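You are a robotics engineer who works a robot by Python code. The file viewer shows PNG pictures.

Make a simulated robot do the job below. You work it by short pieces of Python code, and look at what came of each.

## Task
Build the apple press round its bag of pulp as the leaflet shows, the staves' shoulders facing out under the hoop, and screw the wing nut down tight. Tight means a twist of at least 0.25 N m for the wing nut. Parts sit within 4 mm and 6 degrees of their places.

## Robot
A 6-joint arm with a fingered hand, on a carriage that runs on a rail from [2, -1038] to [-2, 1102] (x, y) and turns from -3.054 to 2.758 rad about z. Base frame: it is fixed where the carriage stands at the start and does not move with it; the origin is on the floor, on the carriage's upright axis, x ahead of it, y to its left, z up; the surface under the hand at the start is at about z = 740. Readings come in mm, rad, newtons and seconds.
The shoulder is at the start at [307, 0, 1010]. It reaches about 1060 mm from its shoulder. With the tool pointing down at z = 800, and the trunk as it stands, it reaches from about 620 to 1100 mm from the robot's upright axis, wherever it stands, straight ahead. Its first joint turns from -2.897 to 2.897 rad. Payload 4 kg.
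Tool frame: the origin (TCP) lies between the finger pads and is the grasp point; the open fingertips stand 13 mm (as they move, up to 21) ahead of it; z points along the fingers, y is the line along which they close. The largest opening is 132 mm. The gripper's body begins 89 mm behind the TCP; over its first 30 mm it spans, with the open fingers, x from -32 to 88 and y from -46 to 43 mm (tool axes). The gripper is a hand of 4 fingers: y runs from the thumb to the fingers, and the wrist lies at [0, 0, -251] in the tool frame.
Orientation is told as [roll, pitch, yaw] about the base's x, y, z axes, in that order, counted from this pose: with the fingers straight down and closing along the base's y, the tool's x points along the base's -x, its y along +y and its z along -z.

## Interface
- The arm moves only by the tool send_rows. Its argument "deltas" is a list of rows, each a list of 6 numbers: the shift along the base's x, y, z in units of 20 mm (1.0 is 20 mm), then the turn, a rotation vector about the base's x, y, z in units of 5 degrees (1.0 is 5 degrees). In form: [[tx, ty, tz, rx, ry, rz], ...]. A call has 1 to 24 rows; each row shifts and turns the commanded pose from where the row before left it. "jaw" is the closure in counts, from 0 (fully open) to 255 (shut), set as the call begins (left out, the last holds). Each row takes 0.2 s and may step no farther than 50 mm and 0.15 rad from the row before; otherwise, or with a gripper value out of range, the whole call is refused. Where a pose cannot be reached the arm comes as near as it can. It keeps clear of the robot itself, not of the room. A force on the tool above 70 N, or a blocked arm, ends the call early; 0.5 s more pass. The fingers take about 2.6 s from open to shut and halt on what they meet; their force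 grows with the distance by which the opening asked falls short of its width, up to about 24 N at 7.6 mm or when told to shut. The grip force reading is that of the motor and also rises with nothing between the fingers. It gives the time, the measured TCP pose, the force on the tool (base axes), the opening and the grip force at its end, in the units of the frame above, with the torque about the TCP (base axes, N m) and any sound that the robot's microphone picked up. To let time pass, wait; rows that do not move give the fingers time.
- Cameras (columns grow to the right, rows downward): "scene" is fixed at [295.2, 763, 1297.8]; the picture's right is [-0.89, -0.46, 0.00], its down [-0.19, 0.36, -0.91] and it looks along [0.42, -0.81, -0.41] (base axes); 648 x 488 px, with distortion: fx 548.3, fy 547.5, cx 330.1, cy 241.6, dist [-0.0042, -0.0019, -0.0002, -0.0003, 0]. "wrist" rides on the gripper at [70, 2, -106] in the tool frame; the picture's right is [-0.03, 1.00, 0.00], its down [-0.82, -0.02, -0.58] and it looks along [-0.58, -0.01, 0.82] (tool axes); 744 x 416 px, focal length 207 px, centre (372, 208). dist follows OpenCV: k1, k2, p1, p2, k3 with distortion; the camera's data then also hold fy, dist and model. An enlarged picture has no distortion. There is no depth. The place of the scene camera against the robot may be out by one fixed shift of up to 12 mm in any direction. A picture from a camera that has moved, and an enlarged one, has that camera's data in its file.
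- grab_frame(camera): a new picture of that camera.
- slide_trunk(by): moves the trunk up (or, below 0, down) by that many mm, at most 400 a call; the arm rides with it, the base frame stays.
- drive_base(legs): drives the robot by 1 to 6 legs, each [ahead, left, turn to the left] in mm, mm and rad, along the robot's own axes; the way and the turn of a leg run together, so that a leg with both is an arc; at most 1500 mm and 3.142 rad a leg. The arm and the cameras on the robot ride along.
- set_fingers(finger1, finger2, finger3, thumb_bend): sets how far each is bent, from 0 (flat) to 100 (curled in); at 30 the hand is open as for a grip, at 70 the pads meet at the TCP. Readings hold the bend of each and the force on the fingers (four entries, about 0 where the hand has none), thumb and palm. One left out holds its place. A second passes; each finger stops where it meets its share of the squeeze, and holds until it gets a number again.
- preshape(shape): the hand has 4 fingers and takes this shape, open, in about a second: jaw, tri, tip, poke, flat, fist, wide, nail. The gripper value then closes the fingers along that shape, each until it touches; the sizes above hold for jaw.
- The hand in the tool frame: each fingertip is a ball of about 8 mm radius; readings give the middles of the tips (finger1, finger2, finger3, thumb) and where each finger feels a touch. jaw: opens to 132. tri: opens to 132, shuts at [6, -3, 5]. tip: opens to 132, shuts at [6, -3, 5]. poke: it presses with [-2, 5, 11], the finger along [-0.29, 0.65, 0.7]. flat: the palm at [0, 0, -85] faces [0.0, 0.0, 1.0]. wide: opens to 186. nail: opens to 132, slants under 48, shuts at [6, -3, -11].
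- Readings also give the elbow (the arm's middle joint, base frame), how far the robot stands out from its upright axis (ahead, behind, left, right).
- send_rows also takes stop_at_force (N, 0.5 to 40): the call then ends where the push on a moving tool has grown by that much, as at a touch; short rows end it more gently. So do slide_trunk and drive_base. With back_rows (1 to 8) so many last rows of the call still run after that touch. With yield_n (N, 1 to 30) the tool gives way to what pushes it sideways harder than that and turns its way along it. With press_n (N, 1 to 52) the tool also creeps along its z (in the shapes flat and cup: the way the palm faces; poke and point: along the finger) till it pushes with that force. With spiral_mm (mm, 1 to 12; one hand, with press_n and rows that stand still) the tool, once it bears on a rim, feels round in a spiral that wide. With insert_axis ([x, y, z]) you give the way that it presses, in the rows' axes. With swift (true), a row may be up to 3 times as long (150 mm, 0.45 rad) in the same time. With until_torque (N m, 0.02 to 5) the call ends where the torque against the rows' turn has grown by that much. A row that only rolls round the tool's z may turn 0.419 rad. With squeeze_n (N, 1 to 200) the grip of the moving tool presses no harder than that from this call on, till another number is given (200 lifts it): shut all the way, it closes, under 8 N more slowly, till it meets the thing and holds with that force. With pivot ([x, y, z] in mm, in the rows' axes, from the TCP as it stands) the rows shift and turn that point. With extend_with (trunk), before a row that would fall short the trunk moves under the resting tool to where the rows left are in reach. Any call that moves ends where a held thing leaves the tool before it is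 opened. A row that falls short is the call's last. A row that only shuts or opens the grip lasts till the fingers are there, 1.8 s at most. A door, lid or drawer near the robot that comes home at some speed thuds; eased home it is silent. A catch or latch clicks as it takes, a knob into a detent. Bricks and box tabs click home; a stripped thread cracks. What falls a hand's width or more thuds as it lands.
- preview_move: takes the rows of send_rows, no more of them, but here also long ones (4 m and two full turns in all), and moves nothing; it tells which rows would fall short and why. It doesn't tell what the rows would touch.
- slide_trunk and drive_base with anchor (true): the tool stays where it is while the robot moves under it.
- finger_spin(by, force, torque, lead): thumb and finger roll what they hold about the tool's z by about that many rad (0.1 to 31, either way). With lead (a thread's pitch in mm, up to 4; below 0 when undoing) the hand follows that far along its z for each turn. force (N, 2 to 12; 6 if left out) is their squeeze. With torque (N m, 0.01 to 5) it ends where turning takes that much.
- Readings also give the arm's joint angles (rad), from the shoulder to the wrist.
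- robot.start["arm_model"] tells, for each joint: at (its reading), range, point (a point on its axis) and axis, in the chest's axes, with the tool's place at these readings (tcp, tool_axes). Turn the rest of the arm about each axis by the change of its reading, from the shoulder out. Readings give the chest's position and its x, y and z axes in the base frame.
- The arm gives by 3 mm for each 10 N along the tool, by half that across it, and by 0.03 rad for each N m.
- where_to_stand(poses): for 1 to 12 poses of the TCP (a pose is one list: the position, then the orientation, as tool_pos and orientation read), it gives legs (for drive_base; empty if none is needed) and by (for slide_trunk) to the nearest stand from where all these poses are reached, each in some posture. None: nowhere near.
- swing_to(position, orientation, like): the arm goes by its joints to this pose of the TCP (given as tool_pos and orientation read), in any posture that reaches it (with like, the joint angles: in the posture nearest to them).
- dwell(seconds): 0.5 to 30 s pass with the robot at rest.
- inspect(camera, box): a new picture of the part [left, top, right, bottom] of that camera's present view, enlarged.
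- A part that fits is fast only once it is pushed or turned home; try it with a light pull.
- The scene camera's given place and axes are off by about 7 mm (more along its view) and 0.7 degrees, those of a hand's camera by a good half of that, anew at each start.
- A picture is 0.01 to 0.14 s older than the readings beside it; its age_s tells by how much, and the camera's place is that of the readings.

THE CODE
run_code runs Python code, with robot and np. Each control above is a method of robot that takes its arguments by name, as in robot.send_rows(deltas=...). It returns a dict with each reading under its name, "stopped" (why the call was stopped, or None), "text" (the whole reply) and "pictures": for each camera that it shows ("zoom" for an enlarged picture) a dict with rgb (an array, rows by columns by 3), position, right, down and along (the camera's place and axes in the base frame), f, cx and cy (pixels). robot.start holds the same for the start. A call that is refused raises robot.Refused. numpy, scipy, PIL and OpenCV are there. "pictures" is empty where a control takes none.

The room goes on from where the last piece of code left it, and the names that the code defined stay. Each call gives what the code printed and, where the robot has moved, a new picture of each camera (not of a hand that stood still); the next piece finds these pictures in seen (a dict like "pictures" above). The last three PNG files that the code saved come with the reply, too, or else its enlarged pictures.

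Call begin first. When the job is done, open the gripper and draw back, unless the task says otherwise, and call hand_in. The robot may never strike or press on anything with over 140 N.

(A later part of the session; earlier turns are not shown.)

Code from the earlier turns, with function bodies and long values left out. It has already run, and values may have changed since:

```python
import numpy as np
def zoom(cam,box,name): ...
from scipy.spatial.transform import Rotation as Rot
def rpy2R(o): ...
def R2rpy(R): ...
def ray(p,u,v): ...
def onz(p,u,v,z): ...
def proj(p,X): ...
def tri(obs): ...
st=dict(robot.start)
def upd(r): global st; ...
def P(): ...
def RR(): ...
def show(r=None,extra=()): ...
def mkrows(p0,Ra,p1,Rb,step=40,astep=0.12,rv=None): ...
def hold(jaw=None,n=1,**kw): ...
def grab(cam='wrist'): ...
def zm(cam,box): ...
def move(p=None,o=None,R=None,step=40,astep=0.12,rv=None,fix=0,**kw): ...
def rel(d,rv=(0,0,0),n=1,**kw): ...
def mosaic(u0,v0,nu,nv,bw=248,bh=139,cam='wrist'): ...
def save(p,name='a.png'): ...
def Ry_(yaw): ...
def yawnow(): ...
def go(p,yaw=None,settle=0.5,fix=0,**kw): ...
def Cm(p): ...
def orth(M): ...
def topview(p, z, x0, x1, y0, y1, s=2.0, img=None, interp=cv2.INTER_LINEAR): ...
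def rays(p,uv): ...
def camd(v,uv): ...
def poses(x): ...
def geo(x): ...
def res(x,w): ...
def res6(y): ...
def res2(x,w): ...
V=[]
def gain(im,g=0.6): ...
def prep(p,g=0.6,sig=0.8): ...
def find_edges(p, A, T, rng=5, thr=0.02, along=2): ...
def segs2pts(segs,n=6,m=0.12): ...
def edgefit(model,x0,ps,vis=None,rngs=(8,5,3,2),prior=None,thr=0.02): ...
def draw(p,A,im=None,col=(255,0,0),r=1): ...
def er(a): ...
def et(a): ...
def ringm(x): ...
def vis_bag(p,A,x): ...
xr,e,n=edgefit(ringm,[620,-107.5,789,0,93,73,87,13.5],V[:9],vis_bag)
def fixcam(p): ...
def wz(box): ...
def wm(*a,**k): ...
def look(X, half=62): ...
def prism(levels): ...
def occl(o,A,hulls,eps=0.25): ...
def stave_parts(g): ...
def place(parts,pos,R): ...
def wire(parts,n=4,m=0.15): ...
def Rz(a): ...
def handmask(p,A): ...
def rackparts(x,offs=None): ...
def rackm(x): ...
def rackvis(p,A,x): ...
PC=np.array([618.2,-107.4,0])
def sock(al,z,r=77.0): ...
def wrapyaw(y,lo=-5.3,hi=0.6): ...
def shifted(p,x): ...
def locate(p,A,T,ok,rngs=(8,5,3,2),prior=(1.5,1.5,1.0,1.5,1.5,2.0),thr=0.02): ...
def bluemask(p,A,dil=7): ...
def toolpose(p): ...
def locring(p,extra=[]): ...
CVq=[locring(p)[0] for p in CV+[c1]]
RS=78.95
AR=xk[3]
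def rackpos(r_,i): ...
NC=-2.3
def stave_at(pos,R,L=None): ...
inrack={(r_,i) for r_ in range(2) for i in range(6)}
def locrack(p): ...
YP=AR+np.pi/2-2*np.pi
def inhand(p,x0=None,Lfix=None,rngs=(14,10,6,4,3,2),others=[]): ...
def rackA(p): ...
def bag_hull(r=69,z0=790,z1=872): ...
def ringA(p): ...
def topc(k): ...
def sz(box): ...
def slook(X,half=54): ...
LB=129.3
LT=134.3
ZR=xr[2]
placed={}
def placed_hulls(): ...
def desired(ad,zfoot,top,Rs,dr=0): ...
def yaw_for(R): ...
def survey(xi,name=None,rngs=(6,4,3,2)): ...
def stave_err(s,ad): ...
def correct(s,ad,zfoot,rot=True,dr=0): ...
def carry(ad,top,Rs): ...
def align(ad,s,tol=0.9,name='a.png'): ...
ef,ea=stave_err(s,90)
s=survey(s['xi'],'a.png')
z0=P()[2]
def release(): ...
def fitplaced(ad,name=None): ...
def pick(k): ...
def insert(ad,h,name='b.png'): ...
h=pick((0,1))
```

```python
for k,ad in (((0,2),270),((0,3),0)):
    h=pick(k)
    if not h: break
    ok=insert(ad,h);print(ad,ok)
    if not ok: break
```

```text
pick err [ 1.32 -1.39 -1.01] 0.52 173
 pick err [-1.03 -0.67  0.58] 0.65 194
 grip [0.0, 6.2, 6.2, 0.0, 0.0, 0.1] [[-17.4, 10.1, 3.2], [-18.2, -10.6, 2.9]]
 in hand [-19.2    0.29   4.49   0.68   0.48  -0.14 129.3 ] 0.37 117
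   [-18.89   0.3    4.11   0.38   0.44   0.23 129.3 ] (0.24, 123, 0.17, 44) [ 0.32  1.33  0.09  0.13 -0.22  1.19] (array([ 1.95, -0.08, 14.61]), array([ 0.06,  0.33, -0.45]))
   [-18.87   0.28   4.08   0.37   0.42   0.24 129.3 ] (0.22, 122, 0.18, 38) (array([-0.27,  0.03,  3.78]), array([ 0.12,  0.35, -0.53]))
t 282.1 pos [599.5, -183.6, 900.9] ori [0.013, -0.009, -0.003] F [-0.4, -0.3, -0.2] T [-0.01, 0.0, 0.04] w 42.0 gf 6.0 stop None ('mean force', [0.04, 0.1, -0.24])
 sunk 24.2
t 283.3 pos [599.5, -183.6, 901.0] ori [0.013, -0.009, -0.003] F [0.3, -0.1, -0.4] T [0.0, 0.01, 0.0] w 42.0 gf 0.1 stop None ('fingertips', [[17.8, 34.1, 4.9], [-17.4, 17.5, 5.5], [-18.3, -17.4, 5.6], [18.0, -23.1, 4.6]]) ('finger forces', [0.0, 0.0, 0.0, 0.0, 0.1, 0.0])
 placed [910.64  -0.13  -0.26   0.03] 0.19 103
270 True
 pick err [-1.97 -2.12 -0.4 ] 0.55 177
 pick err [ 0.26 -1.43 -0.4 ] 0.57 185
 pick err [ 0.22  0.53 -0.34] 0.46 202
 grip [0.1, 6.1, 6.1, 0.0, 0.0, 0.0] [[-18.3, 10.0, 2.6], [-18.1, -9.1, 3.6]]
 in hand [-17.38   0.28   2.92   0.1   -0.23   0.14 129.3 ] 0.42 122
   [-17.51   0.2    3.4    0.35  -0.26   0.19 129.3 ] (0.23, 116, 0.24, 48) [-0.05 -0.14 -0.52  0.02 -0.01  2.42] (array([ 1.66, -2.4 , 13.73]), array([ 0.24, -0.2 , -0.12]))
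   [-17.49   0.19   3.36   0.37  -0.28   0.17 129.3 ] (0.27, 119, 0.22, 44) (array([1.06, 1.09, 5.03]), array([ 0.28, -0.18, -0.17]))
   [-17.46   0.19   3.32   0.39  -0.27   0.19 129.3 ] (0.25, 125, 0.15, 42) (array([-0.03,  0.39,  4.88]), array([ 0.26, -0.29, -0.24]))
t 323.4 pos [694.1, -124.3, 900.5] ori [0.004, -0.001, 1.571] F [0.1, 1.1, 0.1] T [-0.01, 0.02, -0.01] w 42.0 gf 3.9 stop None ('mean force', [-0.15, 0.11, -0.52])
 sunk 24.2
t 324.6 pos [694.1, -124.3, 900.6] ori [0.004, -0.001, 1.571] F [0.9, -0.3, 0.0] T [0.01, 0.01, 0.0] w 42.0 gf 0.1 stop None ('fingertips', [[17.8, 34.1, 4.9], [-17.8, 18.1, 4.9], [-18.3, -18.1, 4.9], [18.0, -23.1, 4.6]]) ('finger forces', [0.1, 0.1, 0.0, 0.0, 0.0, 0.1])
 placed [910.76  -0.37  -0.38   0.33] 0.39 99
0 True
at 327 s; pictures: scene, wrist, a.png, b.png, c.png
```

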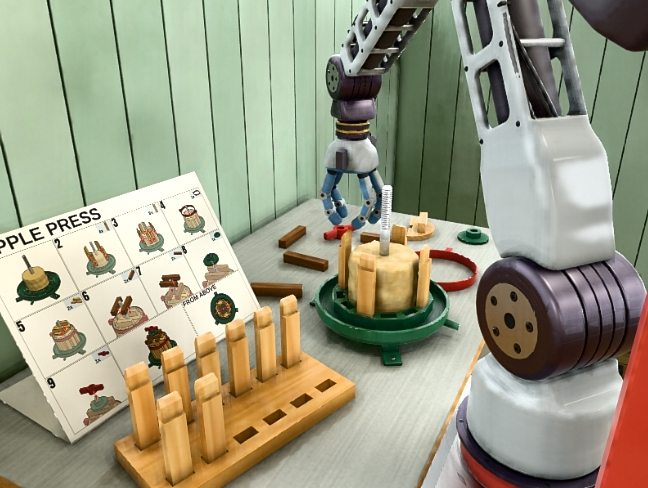

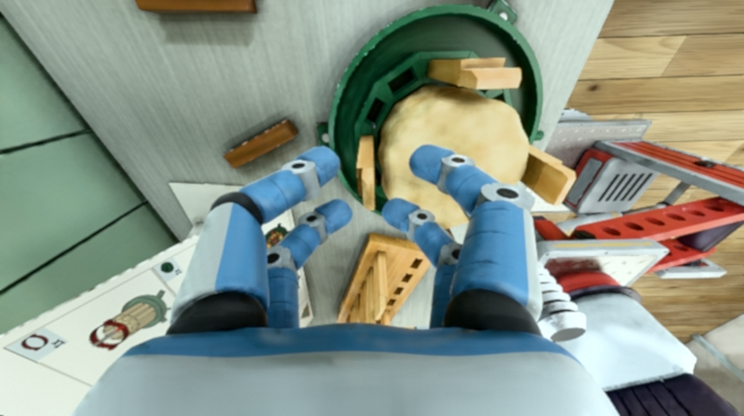

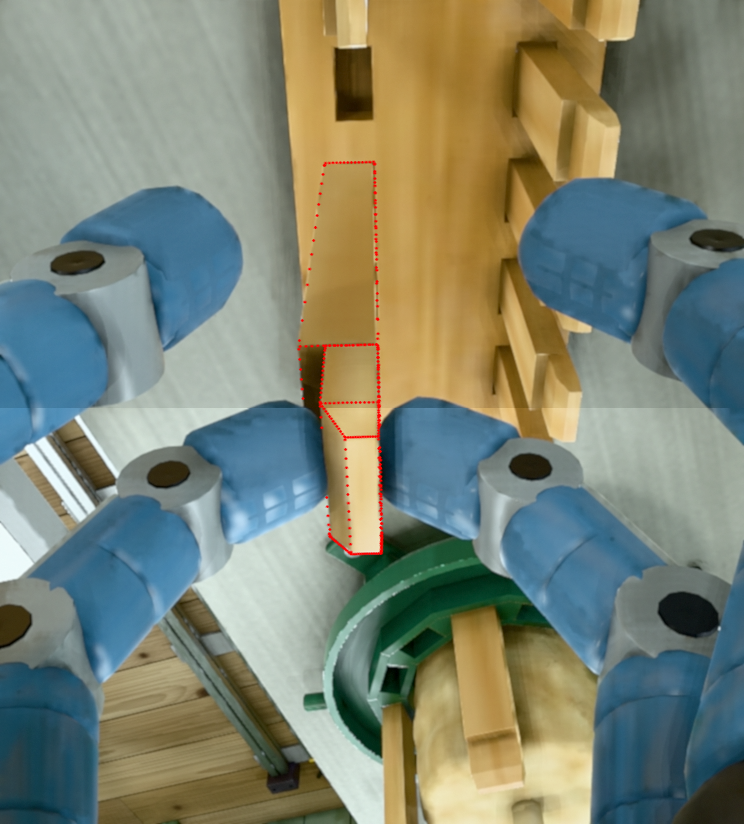

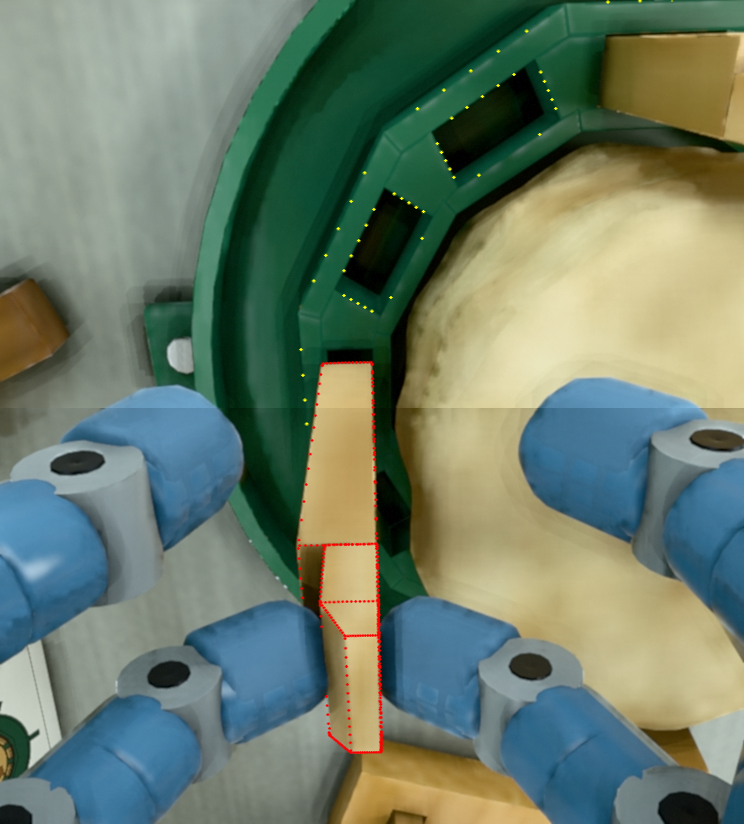

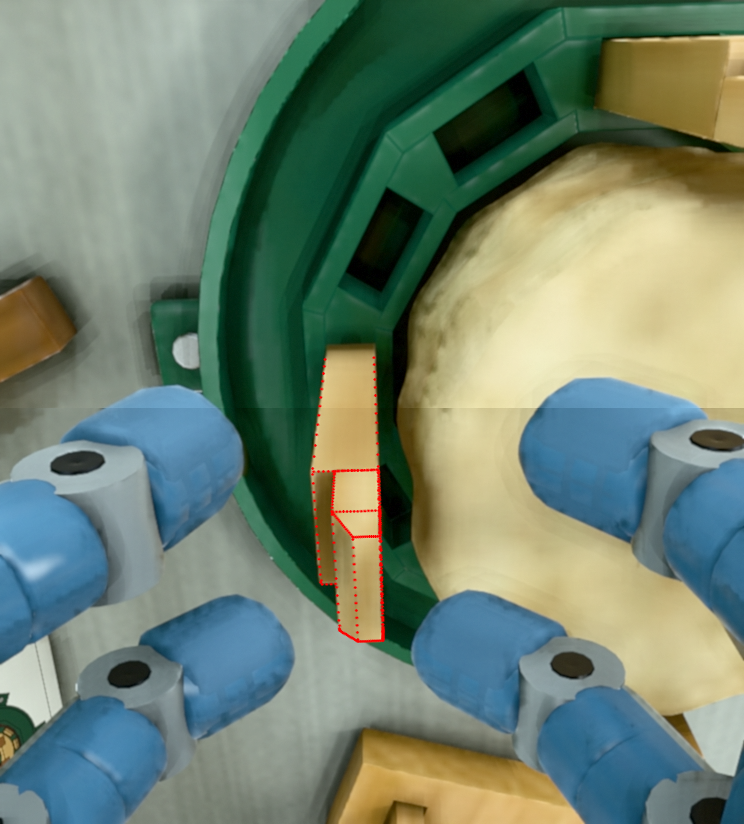

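```python
for ad in placed: placed[ad]=910.5
def run(lst):
    global h
    for k,ad in lst:
        h=pick(k)
        if not h: break
        ok=insert(ad,h);print(ad,ok)
        if not ok: break
        placed[ad]=910.5
run((((0,4),150),((0,5),60)))
```

```text
pick err [ 1.4  -1.34 -1.74] 0.51 170
 pick err [-0.16  0.34  0.13] 0.54 170
 grip [0.0, 6.7, 6.7, 0.0, 0.0, 0.0] [[-17.6, 10.0, 2.7], [-17.6, -9.6, 3.0]]
 in hand [-18.8    0.25   5.64   0.7    0.27  -0.25 129.3 ] 0.26 130
   [-18.78   0.32   5.67   0.74   0.17  -0.22 129.3 ] (0.24, 112, 0.25, 37) [ 0.18  0.66 -0.52  0.24  0.02 -0.08] (array([ 1.71, -1.54, 13.6 ]), array([ 0.36, -0.08, -0.38]))
   [-18.71   0.34   5.55   0.76   0.17  -0.35 129.3 ] (0.22, 116, 0.29, 30) (array([-0.2 , -0.41,  5.  ]), array([ 0.26, -0.09, -0.34]))
t 362.0 pos [562.1, -52.6, 901.8] ori [0.012, -0.009, -2.107] F [-0.3, 0.0, -0.1] T [0.01, 0.04, 0.02] w 42.0 gf 6.4 stop None ('mean force', [0.0, -0.18, -0.34])
 sunk 24.2
t 363.1 pos [562.1, -52.6, 901.9] ori [0.012, -0.009, -2.107] F [-0.1, -0.1, -0.2] T [0.02, -0.03, -0.03] w 42.0 gf 0.1 stop None ('fingertips', [[17.8, 34.1, 4.9], [-18.1, 18.1, 5.1], [-17.5, -18.1, 5.4], [18.0, -23.1, 4.6]]) ('finger forces', [0.1, 0.1, 0.0, 0.1, 0.0, 0.0])
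 placed [911.51   0.03  -0.07  -0.28] 0.23 123
150 True
 pick err [ 0.46 -0.58 -1.  ] 0.48 100
 grip [0.0, 6.6, 6.4, 0.0, 0.1, 0.0] [[-17.7, 10.1, 2.9], [-17.7, -9.7, 3.5]]
 in hand [-18.15   0.33   3.9    0.58  -0.48  -0.24 129.3 ] 0.19 116
   [-17.07   0.41   3.05   0.61  -0.76  -0.17 129.3 ] (0.29, 111, 0.16, 38) [ 0.09  0.14 -0.53  0.2  -0.03  0.97] (array([ 4.9 ,  2.75, 16.28]), array([ 0.27, -0.3 , -0.05]))
   [-16.78   0.42   2.62   0.65  -0.81  -0.25 129.3 ] (0.29, 107, 0.13, 39) (array([ 0.21, -0.18,  5.15]), array([ 0.34, -0.21, -0.06]))
t 398.4 pos [671.7, -52.1, 902.1] ori [0.006, 0.007, 2.614] F [-0.4, -0.4, 1.6] T [-0.02, -0.04, 0.0] w 42.0 gf 7.3 stop None ('mean force', [0.27, 0.16, 0.67])
 sunk 21.7
t 399.6 pos [671.7, -52.2, 901.9] ori [0.006, 0.007, 2.614] F [-0.5, -1.3, 0.0] T [0.02, -0.02, -0.02] w 42.0 gf 0.1 stop None ('fingertips', [[17.8, 34.1, 4.9], [-17.6, 17.8, 5.8], [-18.5, -19.3, 4.8], [18.0, -23.1, 4.6]]) ('finger forces', [0.1, 0.0, 0.1, 0.0, 0.1, 0.0])
 placed [913.02   0.64  -0.18  -0.95] 0.27 107
60 True
at 402 s; pictures: scene, wrist, a.png, b.png, c.png
```

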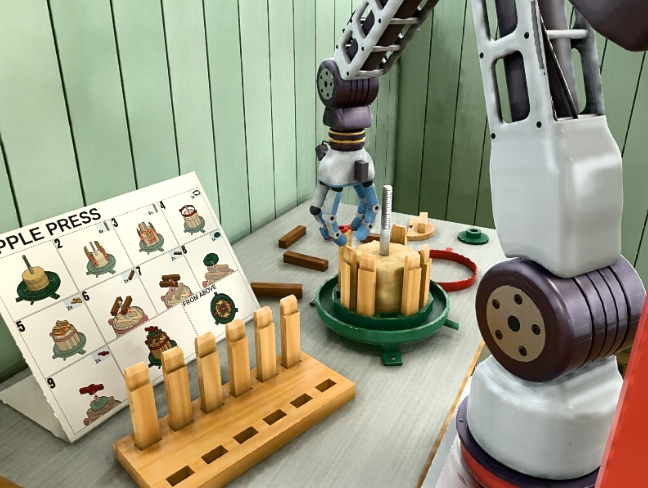

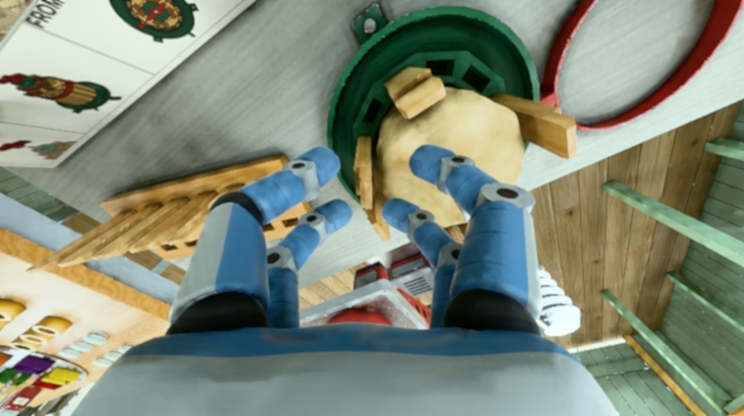

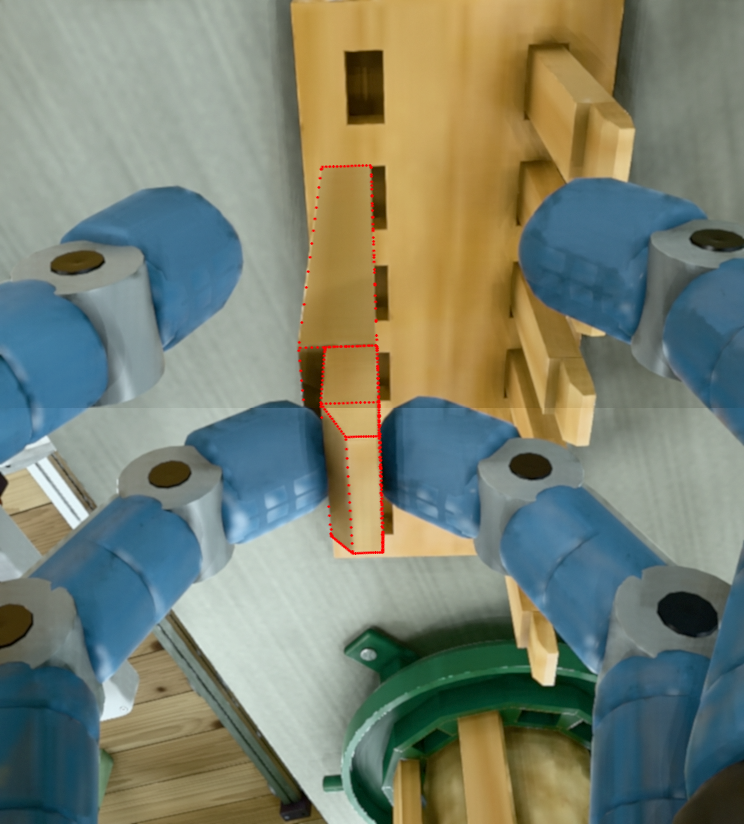

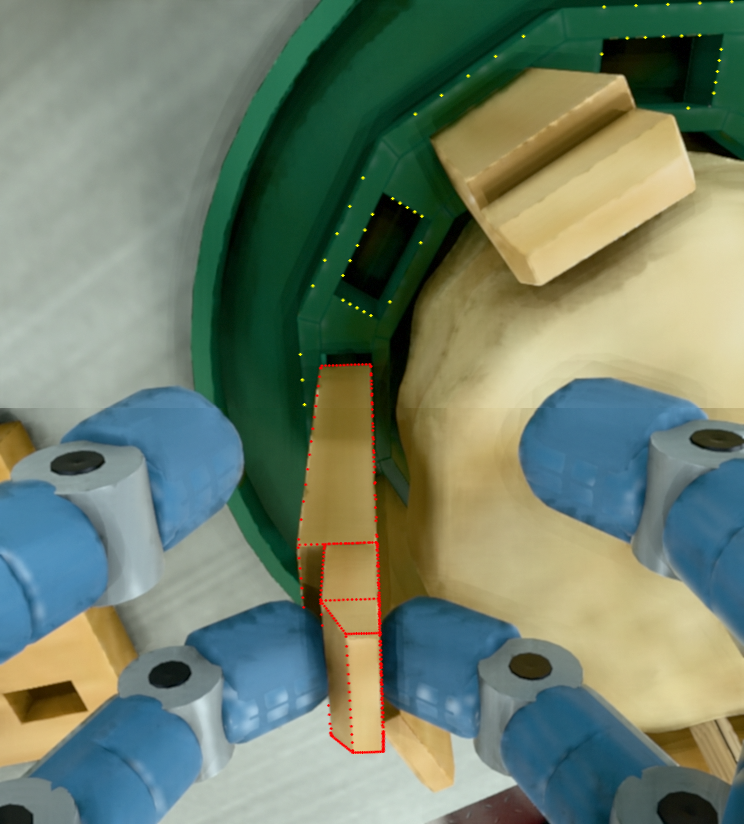

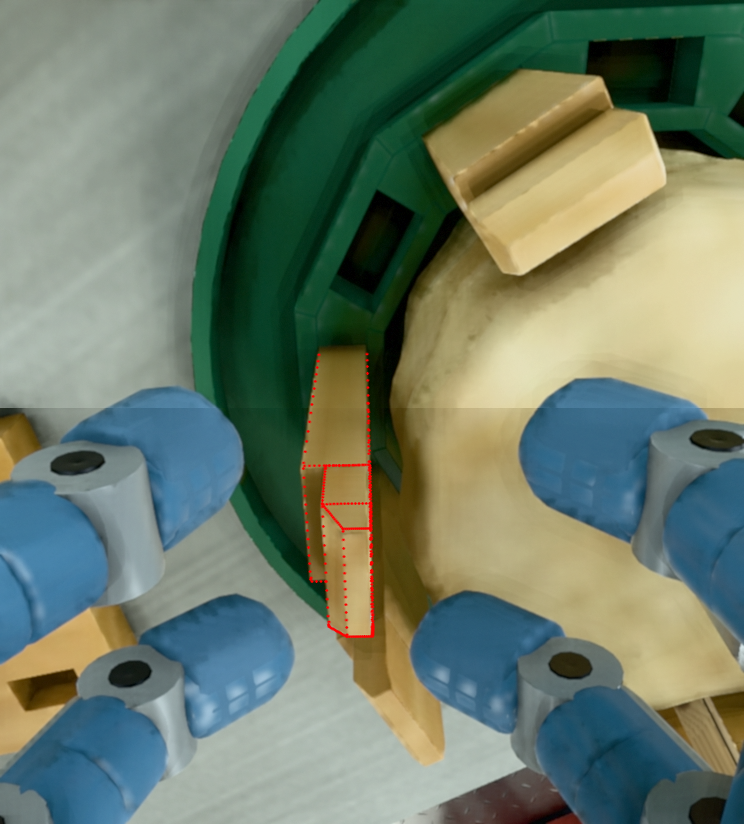

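```python
run((((1,0),240),((1,1),330)))
```

```text
pick err [-0.46 -0.94  1.05] 0.5 158
 pick err [ 0.45  0.31 -0.03] 0.53 160
 grip [0.0, 7.2, 7.2, 0.0, 0.0, 0.0] [[-17.7, 10.0, 4.0], [-18.1, -10.1, 3.0]]
 in hand [-16.76   0.61   2.5    0.3    0.26   0.11 129.3 ] 0.21 130
   [-17.39   0.59   2.91   0.13  -0.49   0.24 129.3 ] (0.25, 118, 0.11, 29) [ 0.1   0.48  0.4  -0.01 -0.1   1.33] (array([ 3.63,  0.72, 12.7 ]), array([ 0.64,  0.2 , -0.41]))
   [-17.35   0.57   2.82   0.08  -0.51   0.38 129.3 ] (0.22, 120, 0.09, 29) (array([-0.48,  0.86,  5.47]), array([ 0.38, -0.32, -0.02]))
   [-17.28   0.58   2.75   0.06  -0.54   0.37 129.3 ] (0.19, 108, 0.09, 29) (array([ 1.18, -0.18,  5.05]), array([ 0.41, -0.3 , -0.04]))
   [-17.24   0.59   2.69   0.11  -0.53   0.31 129.3 ] (0.18, 113, 0.11, 40) (array([-0.96,  0.02,  6.16]), array([ 0.41, -0.36,  0.04]))
   [-17.24   0.59   2.71   0.08  -0.55   0.35 129.3 ] (0.18, 116, 0.19, 31) (array([0.37, 0.38, 5.08]), array([ 0.4 , -0.22, -0.03]))
t 438.2 pos [563.8, -165.7, 900.2] ori [-0.005, 0.0, -0.516] F [0.0, -0.8, 0.3] T [-0.02, 0.02, 0.0] w 42.0 gf 8.6 stop None ('mean force', [0.08, 0.2, 0.95])
 sunk 21.5
t 439.4 pos [563.8, -165.7, 900.0] ori [-0.005, 0.0, -0.516] F [0.4, 0.1, 0.5] T [-0.01, 0.0, 0.02] w 42.0 gf 0.0 stop None ('fingertips', [[17.8, 34.1, 4.9], [-17.9, 17.5, 5.0], [-18.6, -18.9, 5.4], [18.0, -23.1, 4.6]]) ('finger forces', [0.1, 0.0, 0.1, 0.0, 0.0, 0.0])
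 placed [910.98  -0.19  -0.09   0.3 ] 0.21 116
240 True
 pick err [ 0.86  0.19 -3.92] 0.45 143
 pick err [ 0.87  0.23 -0.14] 0.45 138
 grip [0.1, 6.3, 6.2, 0.0, 0.0, 0.0] [[-18.2, 10.0, 2.9], [-17.3, -9.1, 3.4]]
 in hand [-16.76   0.3    3.44  -0.04  -0.41   0.41 129.3 ] 0.24 114
   [-16.5    0.16   3.26  -0.06  -0.86   0.89 129.3 ] (0.2, 106, 0.17, 30) [ 0.26  0.02  0.58  0.07 -0.11  2.96] (array([ 2.57,  1.18, 15.92]), array([ 0.54,  0.01, -0.25]))
   [-16.59   0.19   3.42  -0.07  -0.87   0.73 129.3 ] (0.2, 107, 0.19, 26) (array([-0.93, -0.64,  3.36]), array([ 0.41,  0.04, -0.09]))
   [-16.66   0.19   3.6   -0.07  -0.86   0.77 129.3 ] (0.21, 101, 0.29, 32) (array([-0.14,  0.51,  5.23]), array([ 0.51, -0.1 , -0.17]))
t 479.4 pos [675.2, -159.5, 901.7] ori [-0.002, 0.005, 1.055] F [-0.5, -0.2, 0.4] T [-0.01, 0.02, 0.01] w 42.0 gf 7.2 stop None ('mean force', [0.01, 0.1, 0.74])
 sunk 19.6
330 False
at 479 s; pictures: scene, wrist, c.png, a.png, b.png
```

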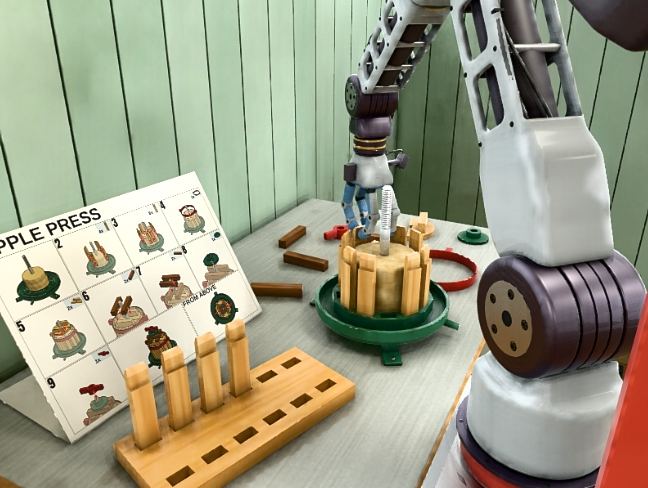

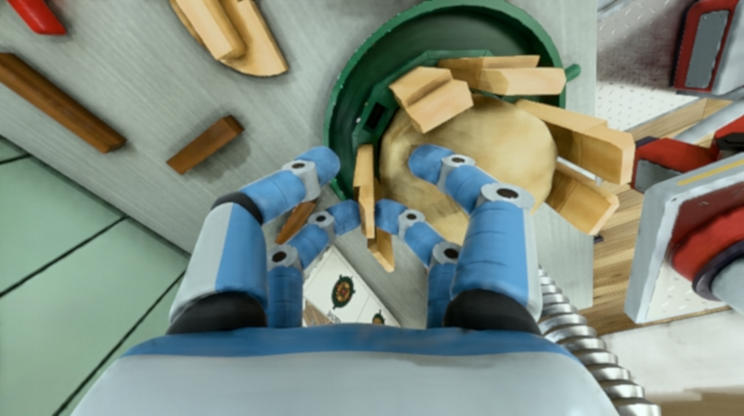

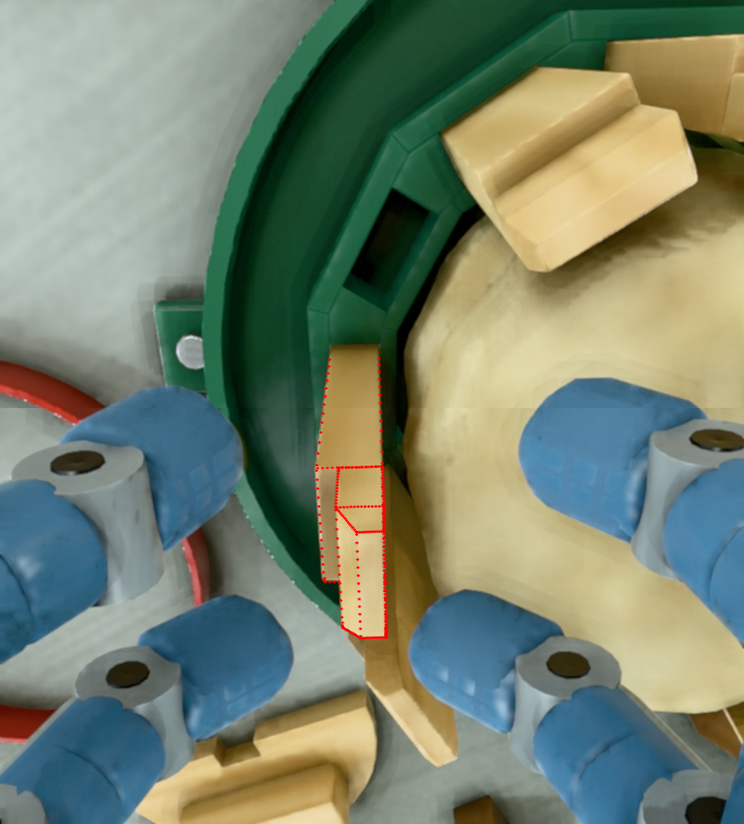

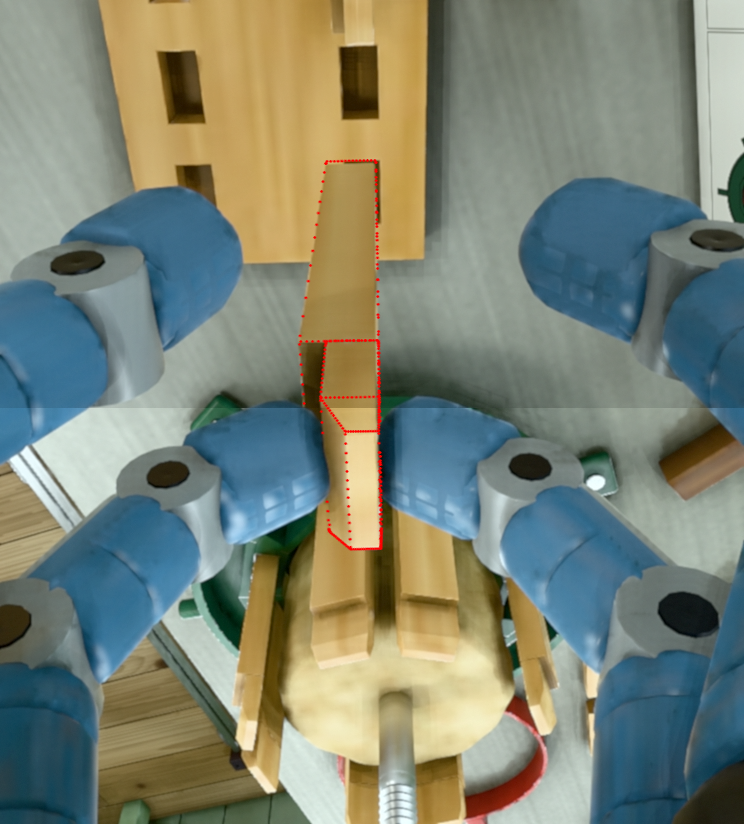

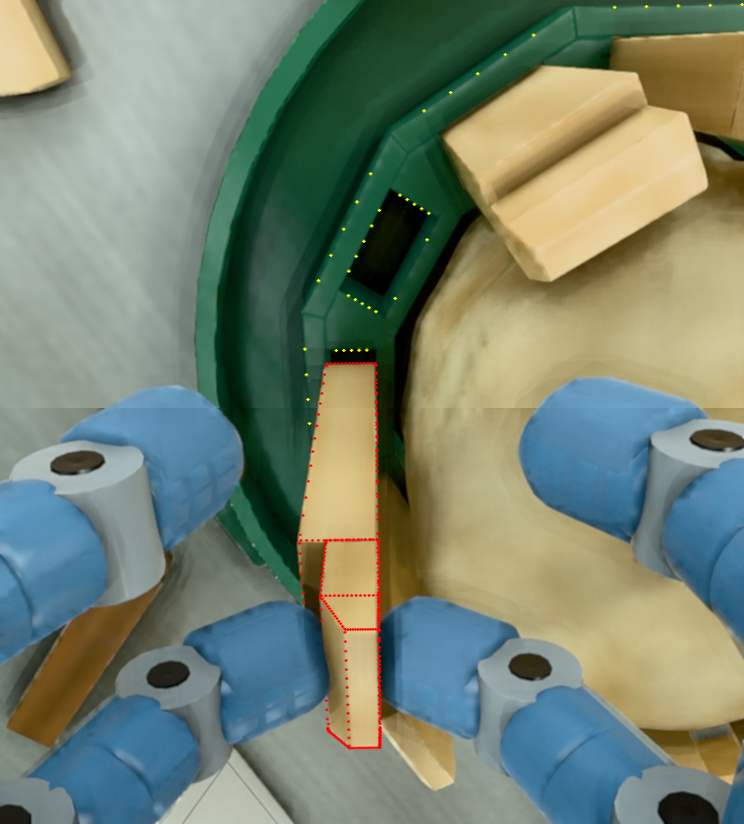

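```python
def vz(): return (2*toolpose(fixcam(grab()))[0][2]+P()[2])/3
z0=vz();r=rel([0,0,-6],n=6,stop_at_force=6);show();print('more',z0-vz())
release();upd(robot.dwell(seconds=0.5))
x,e,n=fitplaced(330,'c.png');print(' placed',x,round(e,2),n);placed[330]=910.5
def scene_check(name='a.png',box=[335,215,445,325]):
    q=sz(box);hs=placed_hulls();A=[]
    for ad in placed:
        al=np.radians(ad);A.append(wire(stave_at(sock(al,placed[ad],RS),Rz(al),26),8,0.02)[0])
    A=np.concatenate(A);A=A[~occl(q['position'],A,hs+[bag_hull()])]
    save(np.hstack([q['rgb'],draw(q,A,r=0.7)]),name)
rel([0,0,110],n=4)
scene_check()
```

```text
t 481.0 pos [673.9, -159.7, 896.6] ori [-0.002, 0.005, 1.055] F [0.1, 0.7, 1.6] T [0.01, -0.02, 0.01] w 42.0 gf 5.7 stop None
more 5.510785504121827
t 482.1 pos [673.9, -159.7, 896.3] ori [-0.002, 0.005, 1.055] F [0.7, -0.2, 0.3] T [0.04, 0.01, 0.0] w 42.0 gf 0.1 stop None ('fingertips', [[17.8, 34.1, 4.9], [-18.3, 18.2, 4.8], [-17.9, -17.7, 5.3], [18.0, -23.1, 4.6]]) ('finger forces', [0.1, 0.0, 0.0, 0.1, 0.0, 0.0])
 placed [911.96   0.38  -0.26  -0.2 ] 0.31 101
at 486 s; pictures: scene, wrist, c.png, a.png
```

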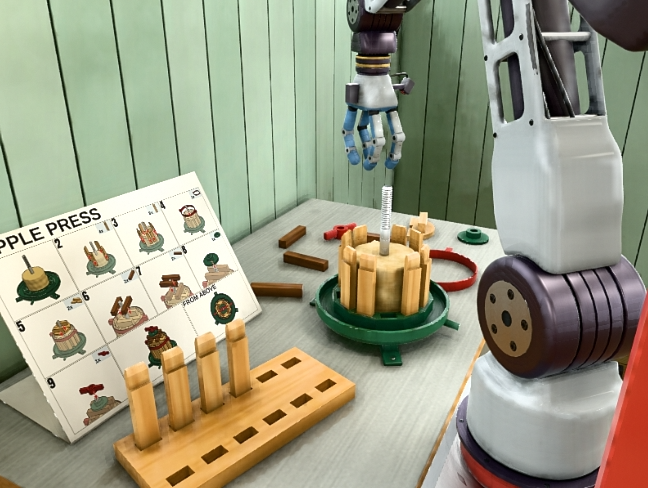

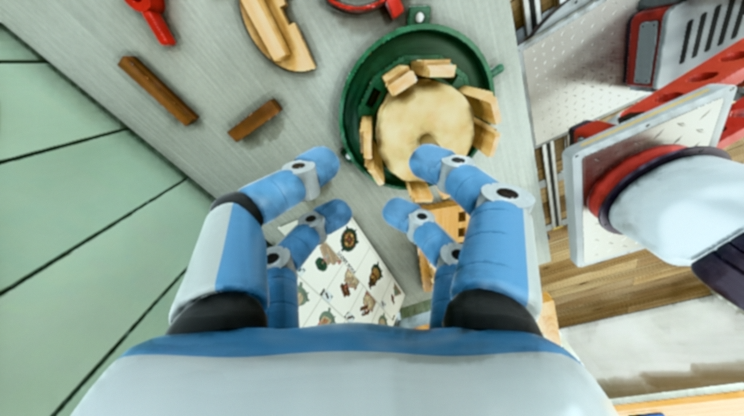

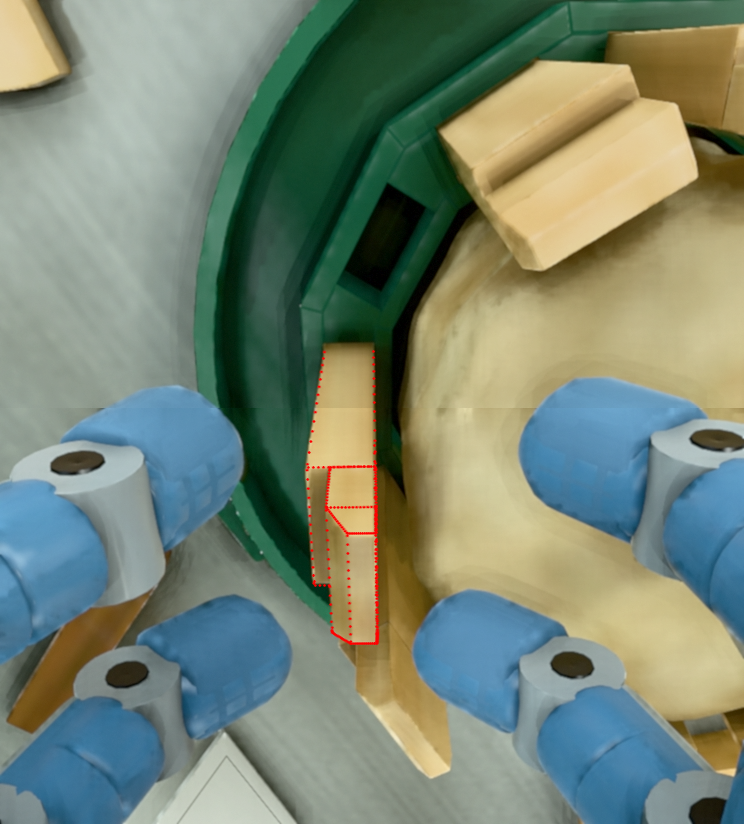

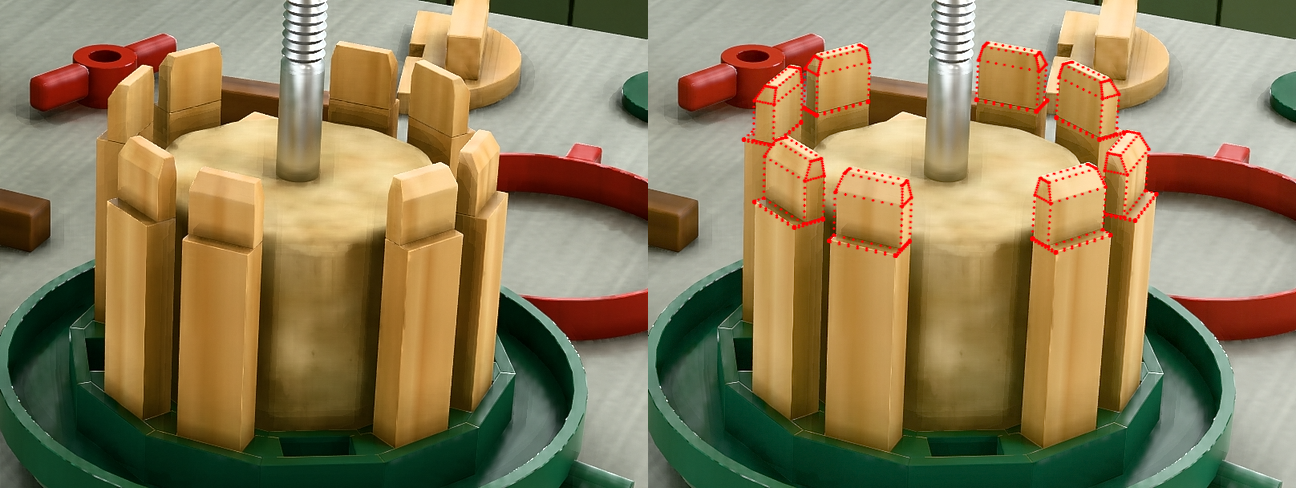

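```python
def circ(c,r,n=72,a0=0,a1=2*np.pi):
    a=np.linspace(a0,a1,n,endpoint=False);return np.c_[c[0]+r*np.cos(a),c[1]+r*np.sin(a),np.full(n,c[2])],np.c_[-np.sin(a),np.cos(a),0*a]
def cat(*l): return np.concatenate([a for a,t in l]),np.concatenate([t for a,t in l])
print(tri([(V[1],735,52),(V[6],722,519)]))
def rimm(x): return cat(circ([x[0],x[1],x[2]],x[3]),circ([x[0],x[1],x[2]],x[4]))
best=None
for z_ in (790,797):
  for r_ in (124,129):
    xm,e,n=edgefit(rimm,[618.1,-107.4,z_,r_,r_-6],V[:9]+CVq[:4],lambda p,A,x:vis_bag(p,A,x)&bluemask(p,A),rngs=(8,6,4,3,2));print(xm,e,n)
    if best is None or e/n<best[0]: best=(e/n,xm)
xm=best[1]
save(draw(CVq[2],rimm(xm)[0]),'a.png')
```

```text
(array([ 557.77, -147.11,  960.35]), [37.133060265613366, 37.13306026561348])
[ 618.09 -107.38  792.29  120.04  120.04] 0.21800184816115004 1114
[ 618.09 -107.39  792.37  125.93  120.02] 0.23697262909745948 1092
[ 618.09 -107.39  792.36  125.94  120.02] 0.23706473345335793 1093
[ 618.09 -107.39  792.38  125.93  120.02] 0.23700587599397155 1096
at 486 s; pictures: a.png
```

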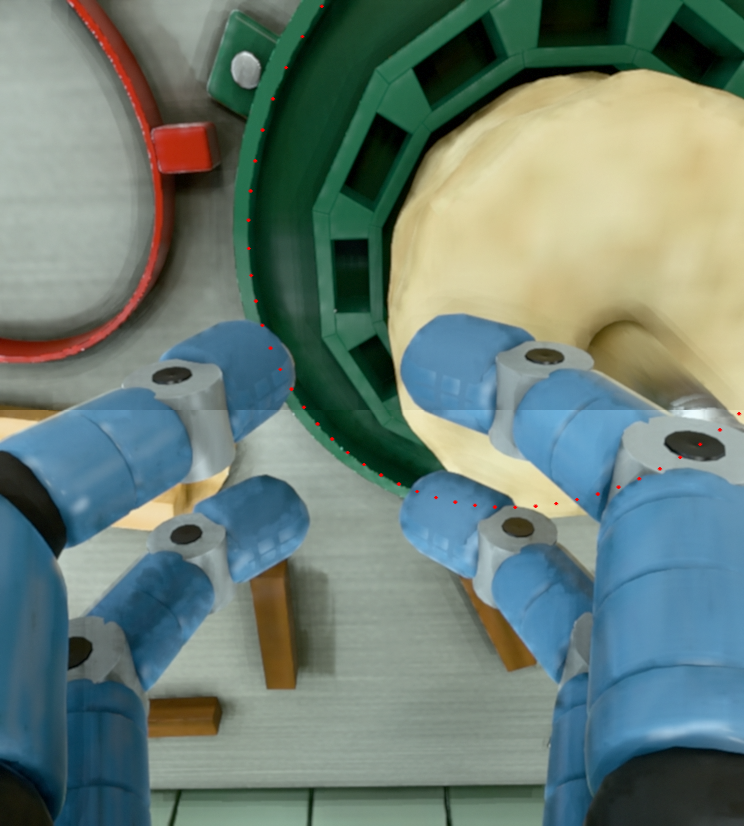

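```python
xm=np.array([618.09,-107.39,792.37,125.93,120.02]);PC[:2]=[618.1,-107.4]
def basem(): return cat(ringm(xr),circ(xm[:3],xm[3],120),circ(xm[:3],xm[4],120))
def locbase(p,hs=[],rngs=(10,6,4,2),vb=True):
    A2,T2=basem();ok=bluemask(p,A2)&~occl(p['position'],A2,hs+placed_hulls()+[bag_hull(71)],eps=-2)
    q,x_,e2,n2=locate(p,A2,T2,ok,rngs=rngs);return q,x_,e2,n2,A2[ok]
def survey(xi,name=None,rngs=(6,4,3,2)):
    p=wm(279,0,1,3,186,104)
    ph=placed_hulls()
    xi,e,n,(top,Rs),A=inhand(p,xi,LB,rngs,others=ph)
    tp,R=toolpose(p)
    hs=[v for v,e_ in stave_at(tp+R@top,R@Rs,LT)]
    q,x_,e2,n2,A2=locbase(p,hs)
    tq,Rq=toolpose(q)
    if name: save(draw(q,A2,draw(p,A,r=0.8),col=(255,255,0))[:1000],name)
    return dict(xi=xi,top=top,Rs=Rs,tp=tq,R=Rq,fit=(round(e,2),n,round(e2,2),n2),dx=x_)
def fitplaced(ad,name=None):
    al=np.radians(ad);p=wm(279,0,1,3,186,104)
    ph=placed_hulls();me=[v for v,e in stave_at(sock(al,910.5,RS),Rz(al),LT)]
    q=locbase(p,me)[0]
    def parts(x):
        Rs=Rz(al)@Rot.from_rotvec(np.radians(x[1:4])).as_matrix()
        foot=sock(al,ZR-10,RS);return stave_at(foot+Rs@[0,0,x[0]-ZR+10],Rs,108)
    vis=lambda p,A,x:~occl(p['position'],A,[v for v,e in parts(x)]+ph,eps=0.15)&bluemask(p,A,3)&(A[:,2]>805)
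    x,e,n=edgefit(lambda x:wire(parts(x),7,0.08),[910.5,0,0,0],[q],vis,rngs=(14,10,6,4,2),prior=[4,2,2,2],thr=0.012)
    A=wire(parts(x),14,0.02)[0]
    if name: save(draw(q,A[vis(q,A,x)],r=0.8)[:1000],name)
    return x,e,n
def insert(ad,h,name='b.png'):
    xi,top,Rs=h
    if not carry(ad,top,Rs): return False
    s=survey(xi,name);print('  ',s['xi'],s['fit'],s['dx'],stave_err(s,ad))
    ef,ea=stave_err(s,ad)
    if np.hypot(*ef[:2])>8 or np.abs(ea).max()>4 or s['fit'][3]<15: print('odd');return False
    s=align(ad,s,name=name)
    ef,ea=stave_err(s,ad)
    if np.hypot(*ef[:2])>1.6: print('not aligned');return False
    z0=vz()
    r=rel([0,0,-32],n=16,stop_at_force=4);show()
    sunk=z0-vz()-ef[2];print(' sunk',round(sunk,1))
    if sunk<19.5: return False
    release();upd(robot.dwell(seconds=0.5))
    x,e,n=fitplaced(ad,'c.png');print(' placed',x,round(e,2),n);placed[ad]=910.5
    return True
run((((1,2),120),))
```

```text
pick err [-0.8  -1.21 -2.02] 0.51 130
 pick err [ 0.76  0.16 -0.27] 0.4 141
 grip [0.0, 6.2, 6.1, 0.1, 0.0, 0.1] [[-17.8, 9.7, 2.6], [-17.6, -10.0, 2.7]]
 in hand [-17.47   0.15   4.16  -0.08   0.06   0.14 129.3 ] 0.28 101
   [-16.88   0.36   3.72  -0.29   1.69   0.74 129.3 ] (0.2, 105, 0.36, 73) [ 0.14  0.3  -1.49 -0.6  -0.22 -5.53] (array([ 1.43, -6.12, 11.61]), array([-1.89,  0.18, -1.11]))
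   [-16.79   0.36   3.64  -0.28   0.42   0.56 129.3 ] (0.3, 99, 0.39, 63) (array([-0.96,  3.64,  4.54]), array([1.42, 0.  , 0.04]))
   [-16.93   0.36   3.77  -0.31   1.53   0.76 129.3 ] (0.2, 98, 0.37, 66) (array([-0.06, -2.04,  5.8 ]), array([-1.19,  0.07, -0.15]))
   [-16.84   0.38   3.69  -0.25   0.3    0.64 129.3 ] (0.21, 97, 0.27, 58) (array([0.21, 3.6 , 5.02]), array([1.19, 0.  , 0.  ]))
   [-17.02   0.35   3.88  -0.31   1.6    0.75 129.3 ] (0.16, 100, 0.41, 67) (array([-0.05, -2.49,  5.7 ]), array([-1.08,  0.1 , -0.08]))
not aligned
120 False
at 519 s; pictures: scene, wrist, a.png, b.png
```

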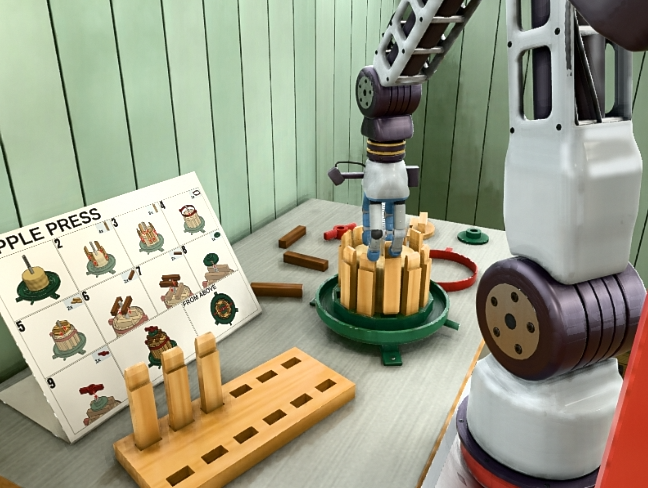

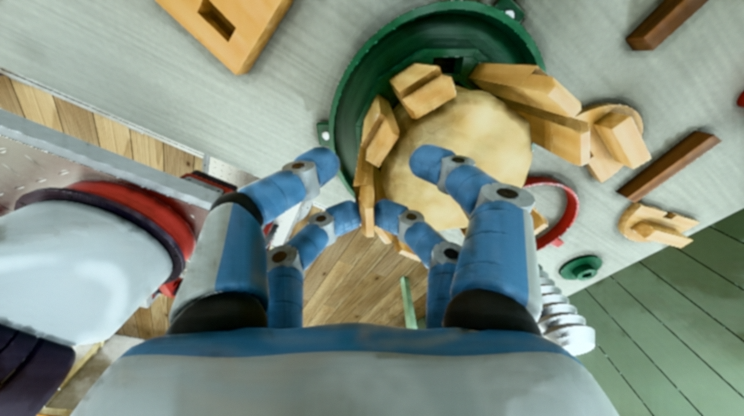

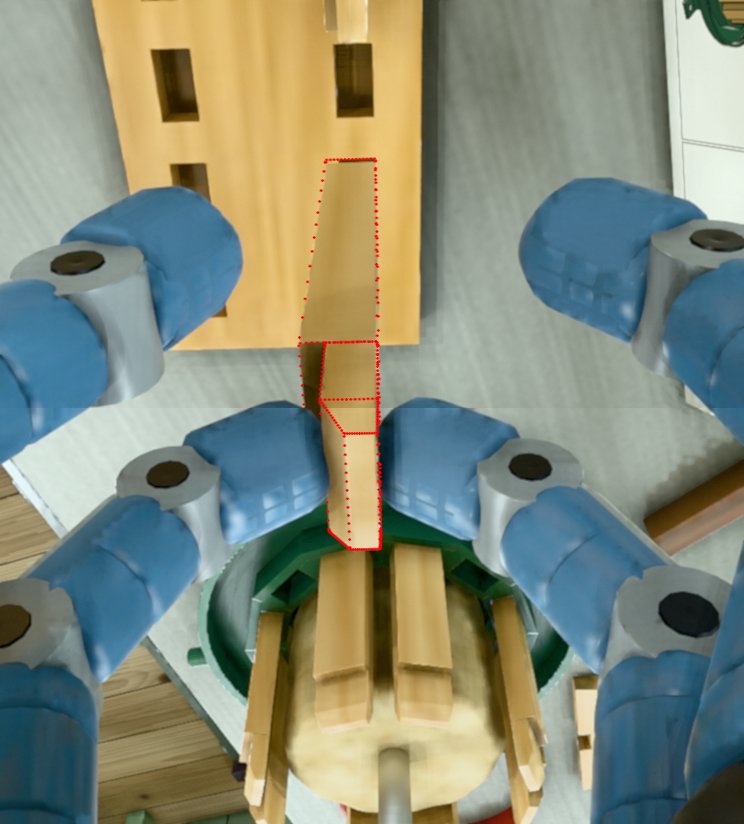

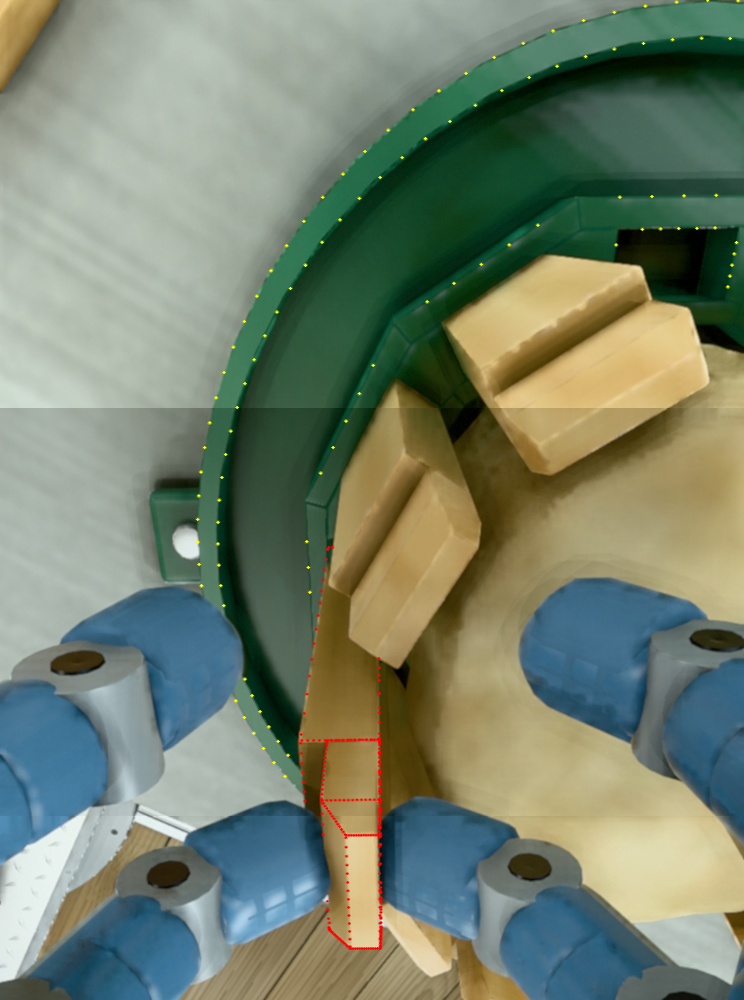

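```python
def survey_fixed(h,name=None):
    xi,top,Rs=h
    p=wm(279,0,1,3,186,104);tp,R=toolpose(p)
    parts=stave_at(tp+R@top,R@Rs,LT);hs=[v for v,e_ in parts]
    q,x_,e2,n2,A2=locbase(p,hs);tq,Rq=toolpose(q)
    A=wire(stave_at(tp+R@top,R@Rs,LB),14,0.02)[0];A=A[~occl(p['position'],A,hs+placed_hulls(),eps=0.15)]
    if name: save(draw(q,A2,draw(p,A,r=0.8),col=(255,255,0))[:1000],name)
    return dict(xi=xi,top=top,Rs=Rs,tp=tq,R=Rq,fit=(round(e2,2),n2),dx=x_)
def align_fixed(ad,h,name='b.png',tol=0.9):
    s=survey_fixed(h,name);print('  ',s['fit'],s['dx'],stave_err(s,ad))
    for it in range(4):
        ef,ea=stave_err(s,ad)
        if np.hypot(*ef[:2])>9: break
        if np.hypot(*ef[:2])<tol and np.abs(ea).max()<1.0 and ef[2]<7: break
        correct(s,ad,ZR+5,rot=np.abs(ea).max()>0.6)
        s=survey_fixed(h,name);print('  ',s['fit'],s['dx'],stave_err(s,ad))
    return s
s=align_fixed(120,h)
save(slook(sock(np.radians(120),820,RS)),'a.png')
```

```text
(0.41, 61) [-0.23  0.04 -2.12 -0.34  0.44 -6.79] (array([0.61, 1.26, 5.39]), array([ 0.44, -0.12,  0.51]))
   (0.43, 65) [ 0.77  0.6  -0.52 -0.37  0.09 -5.02] (array([0.5 , 0.47, 5.5 ]), array([ 0.39, -0.1 ,  0.66]))
at 520 s; pictures: scene, wrist, b.png, a.png
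```

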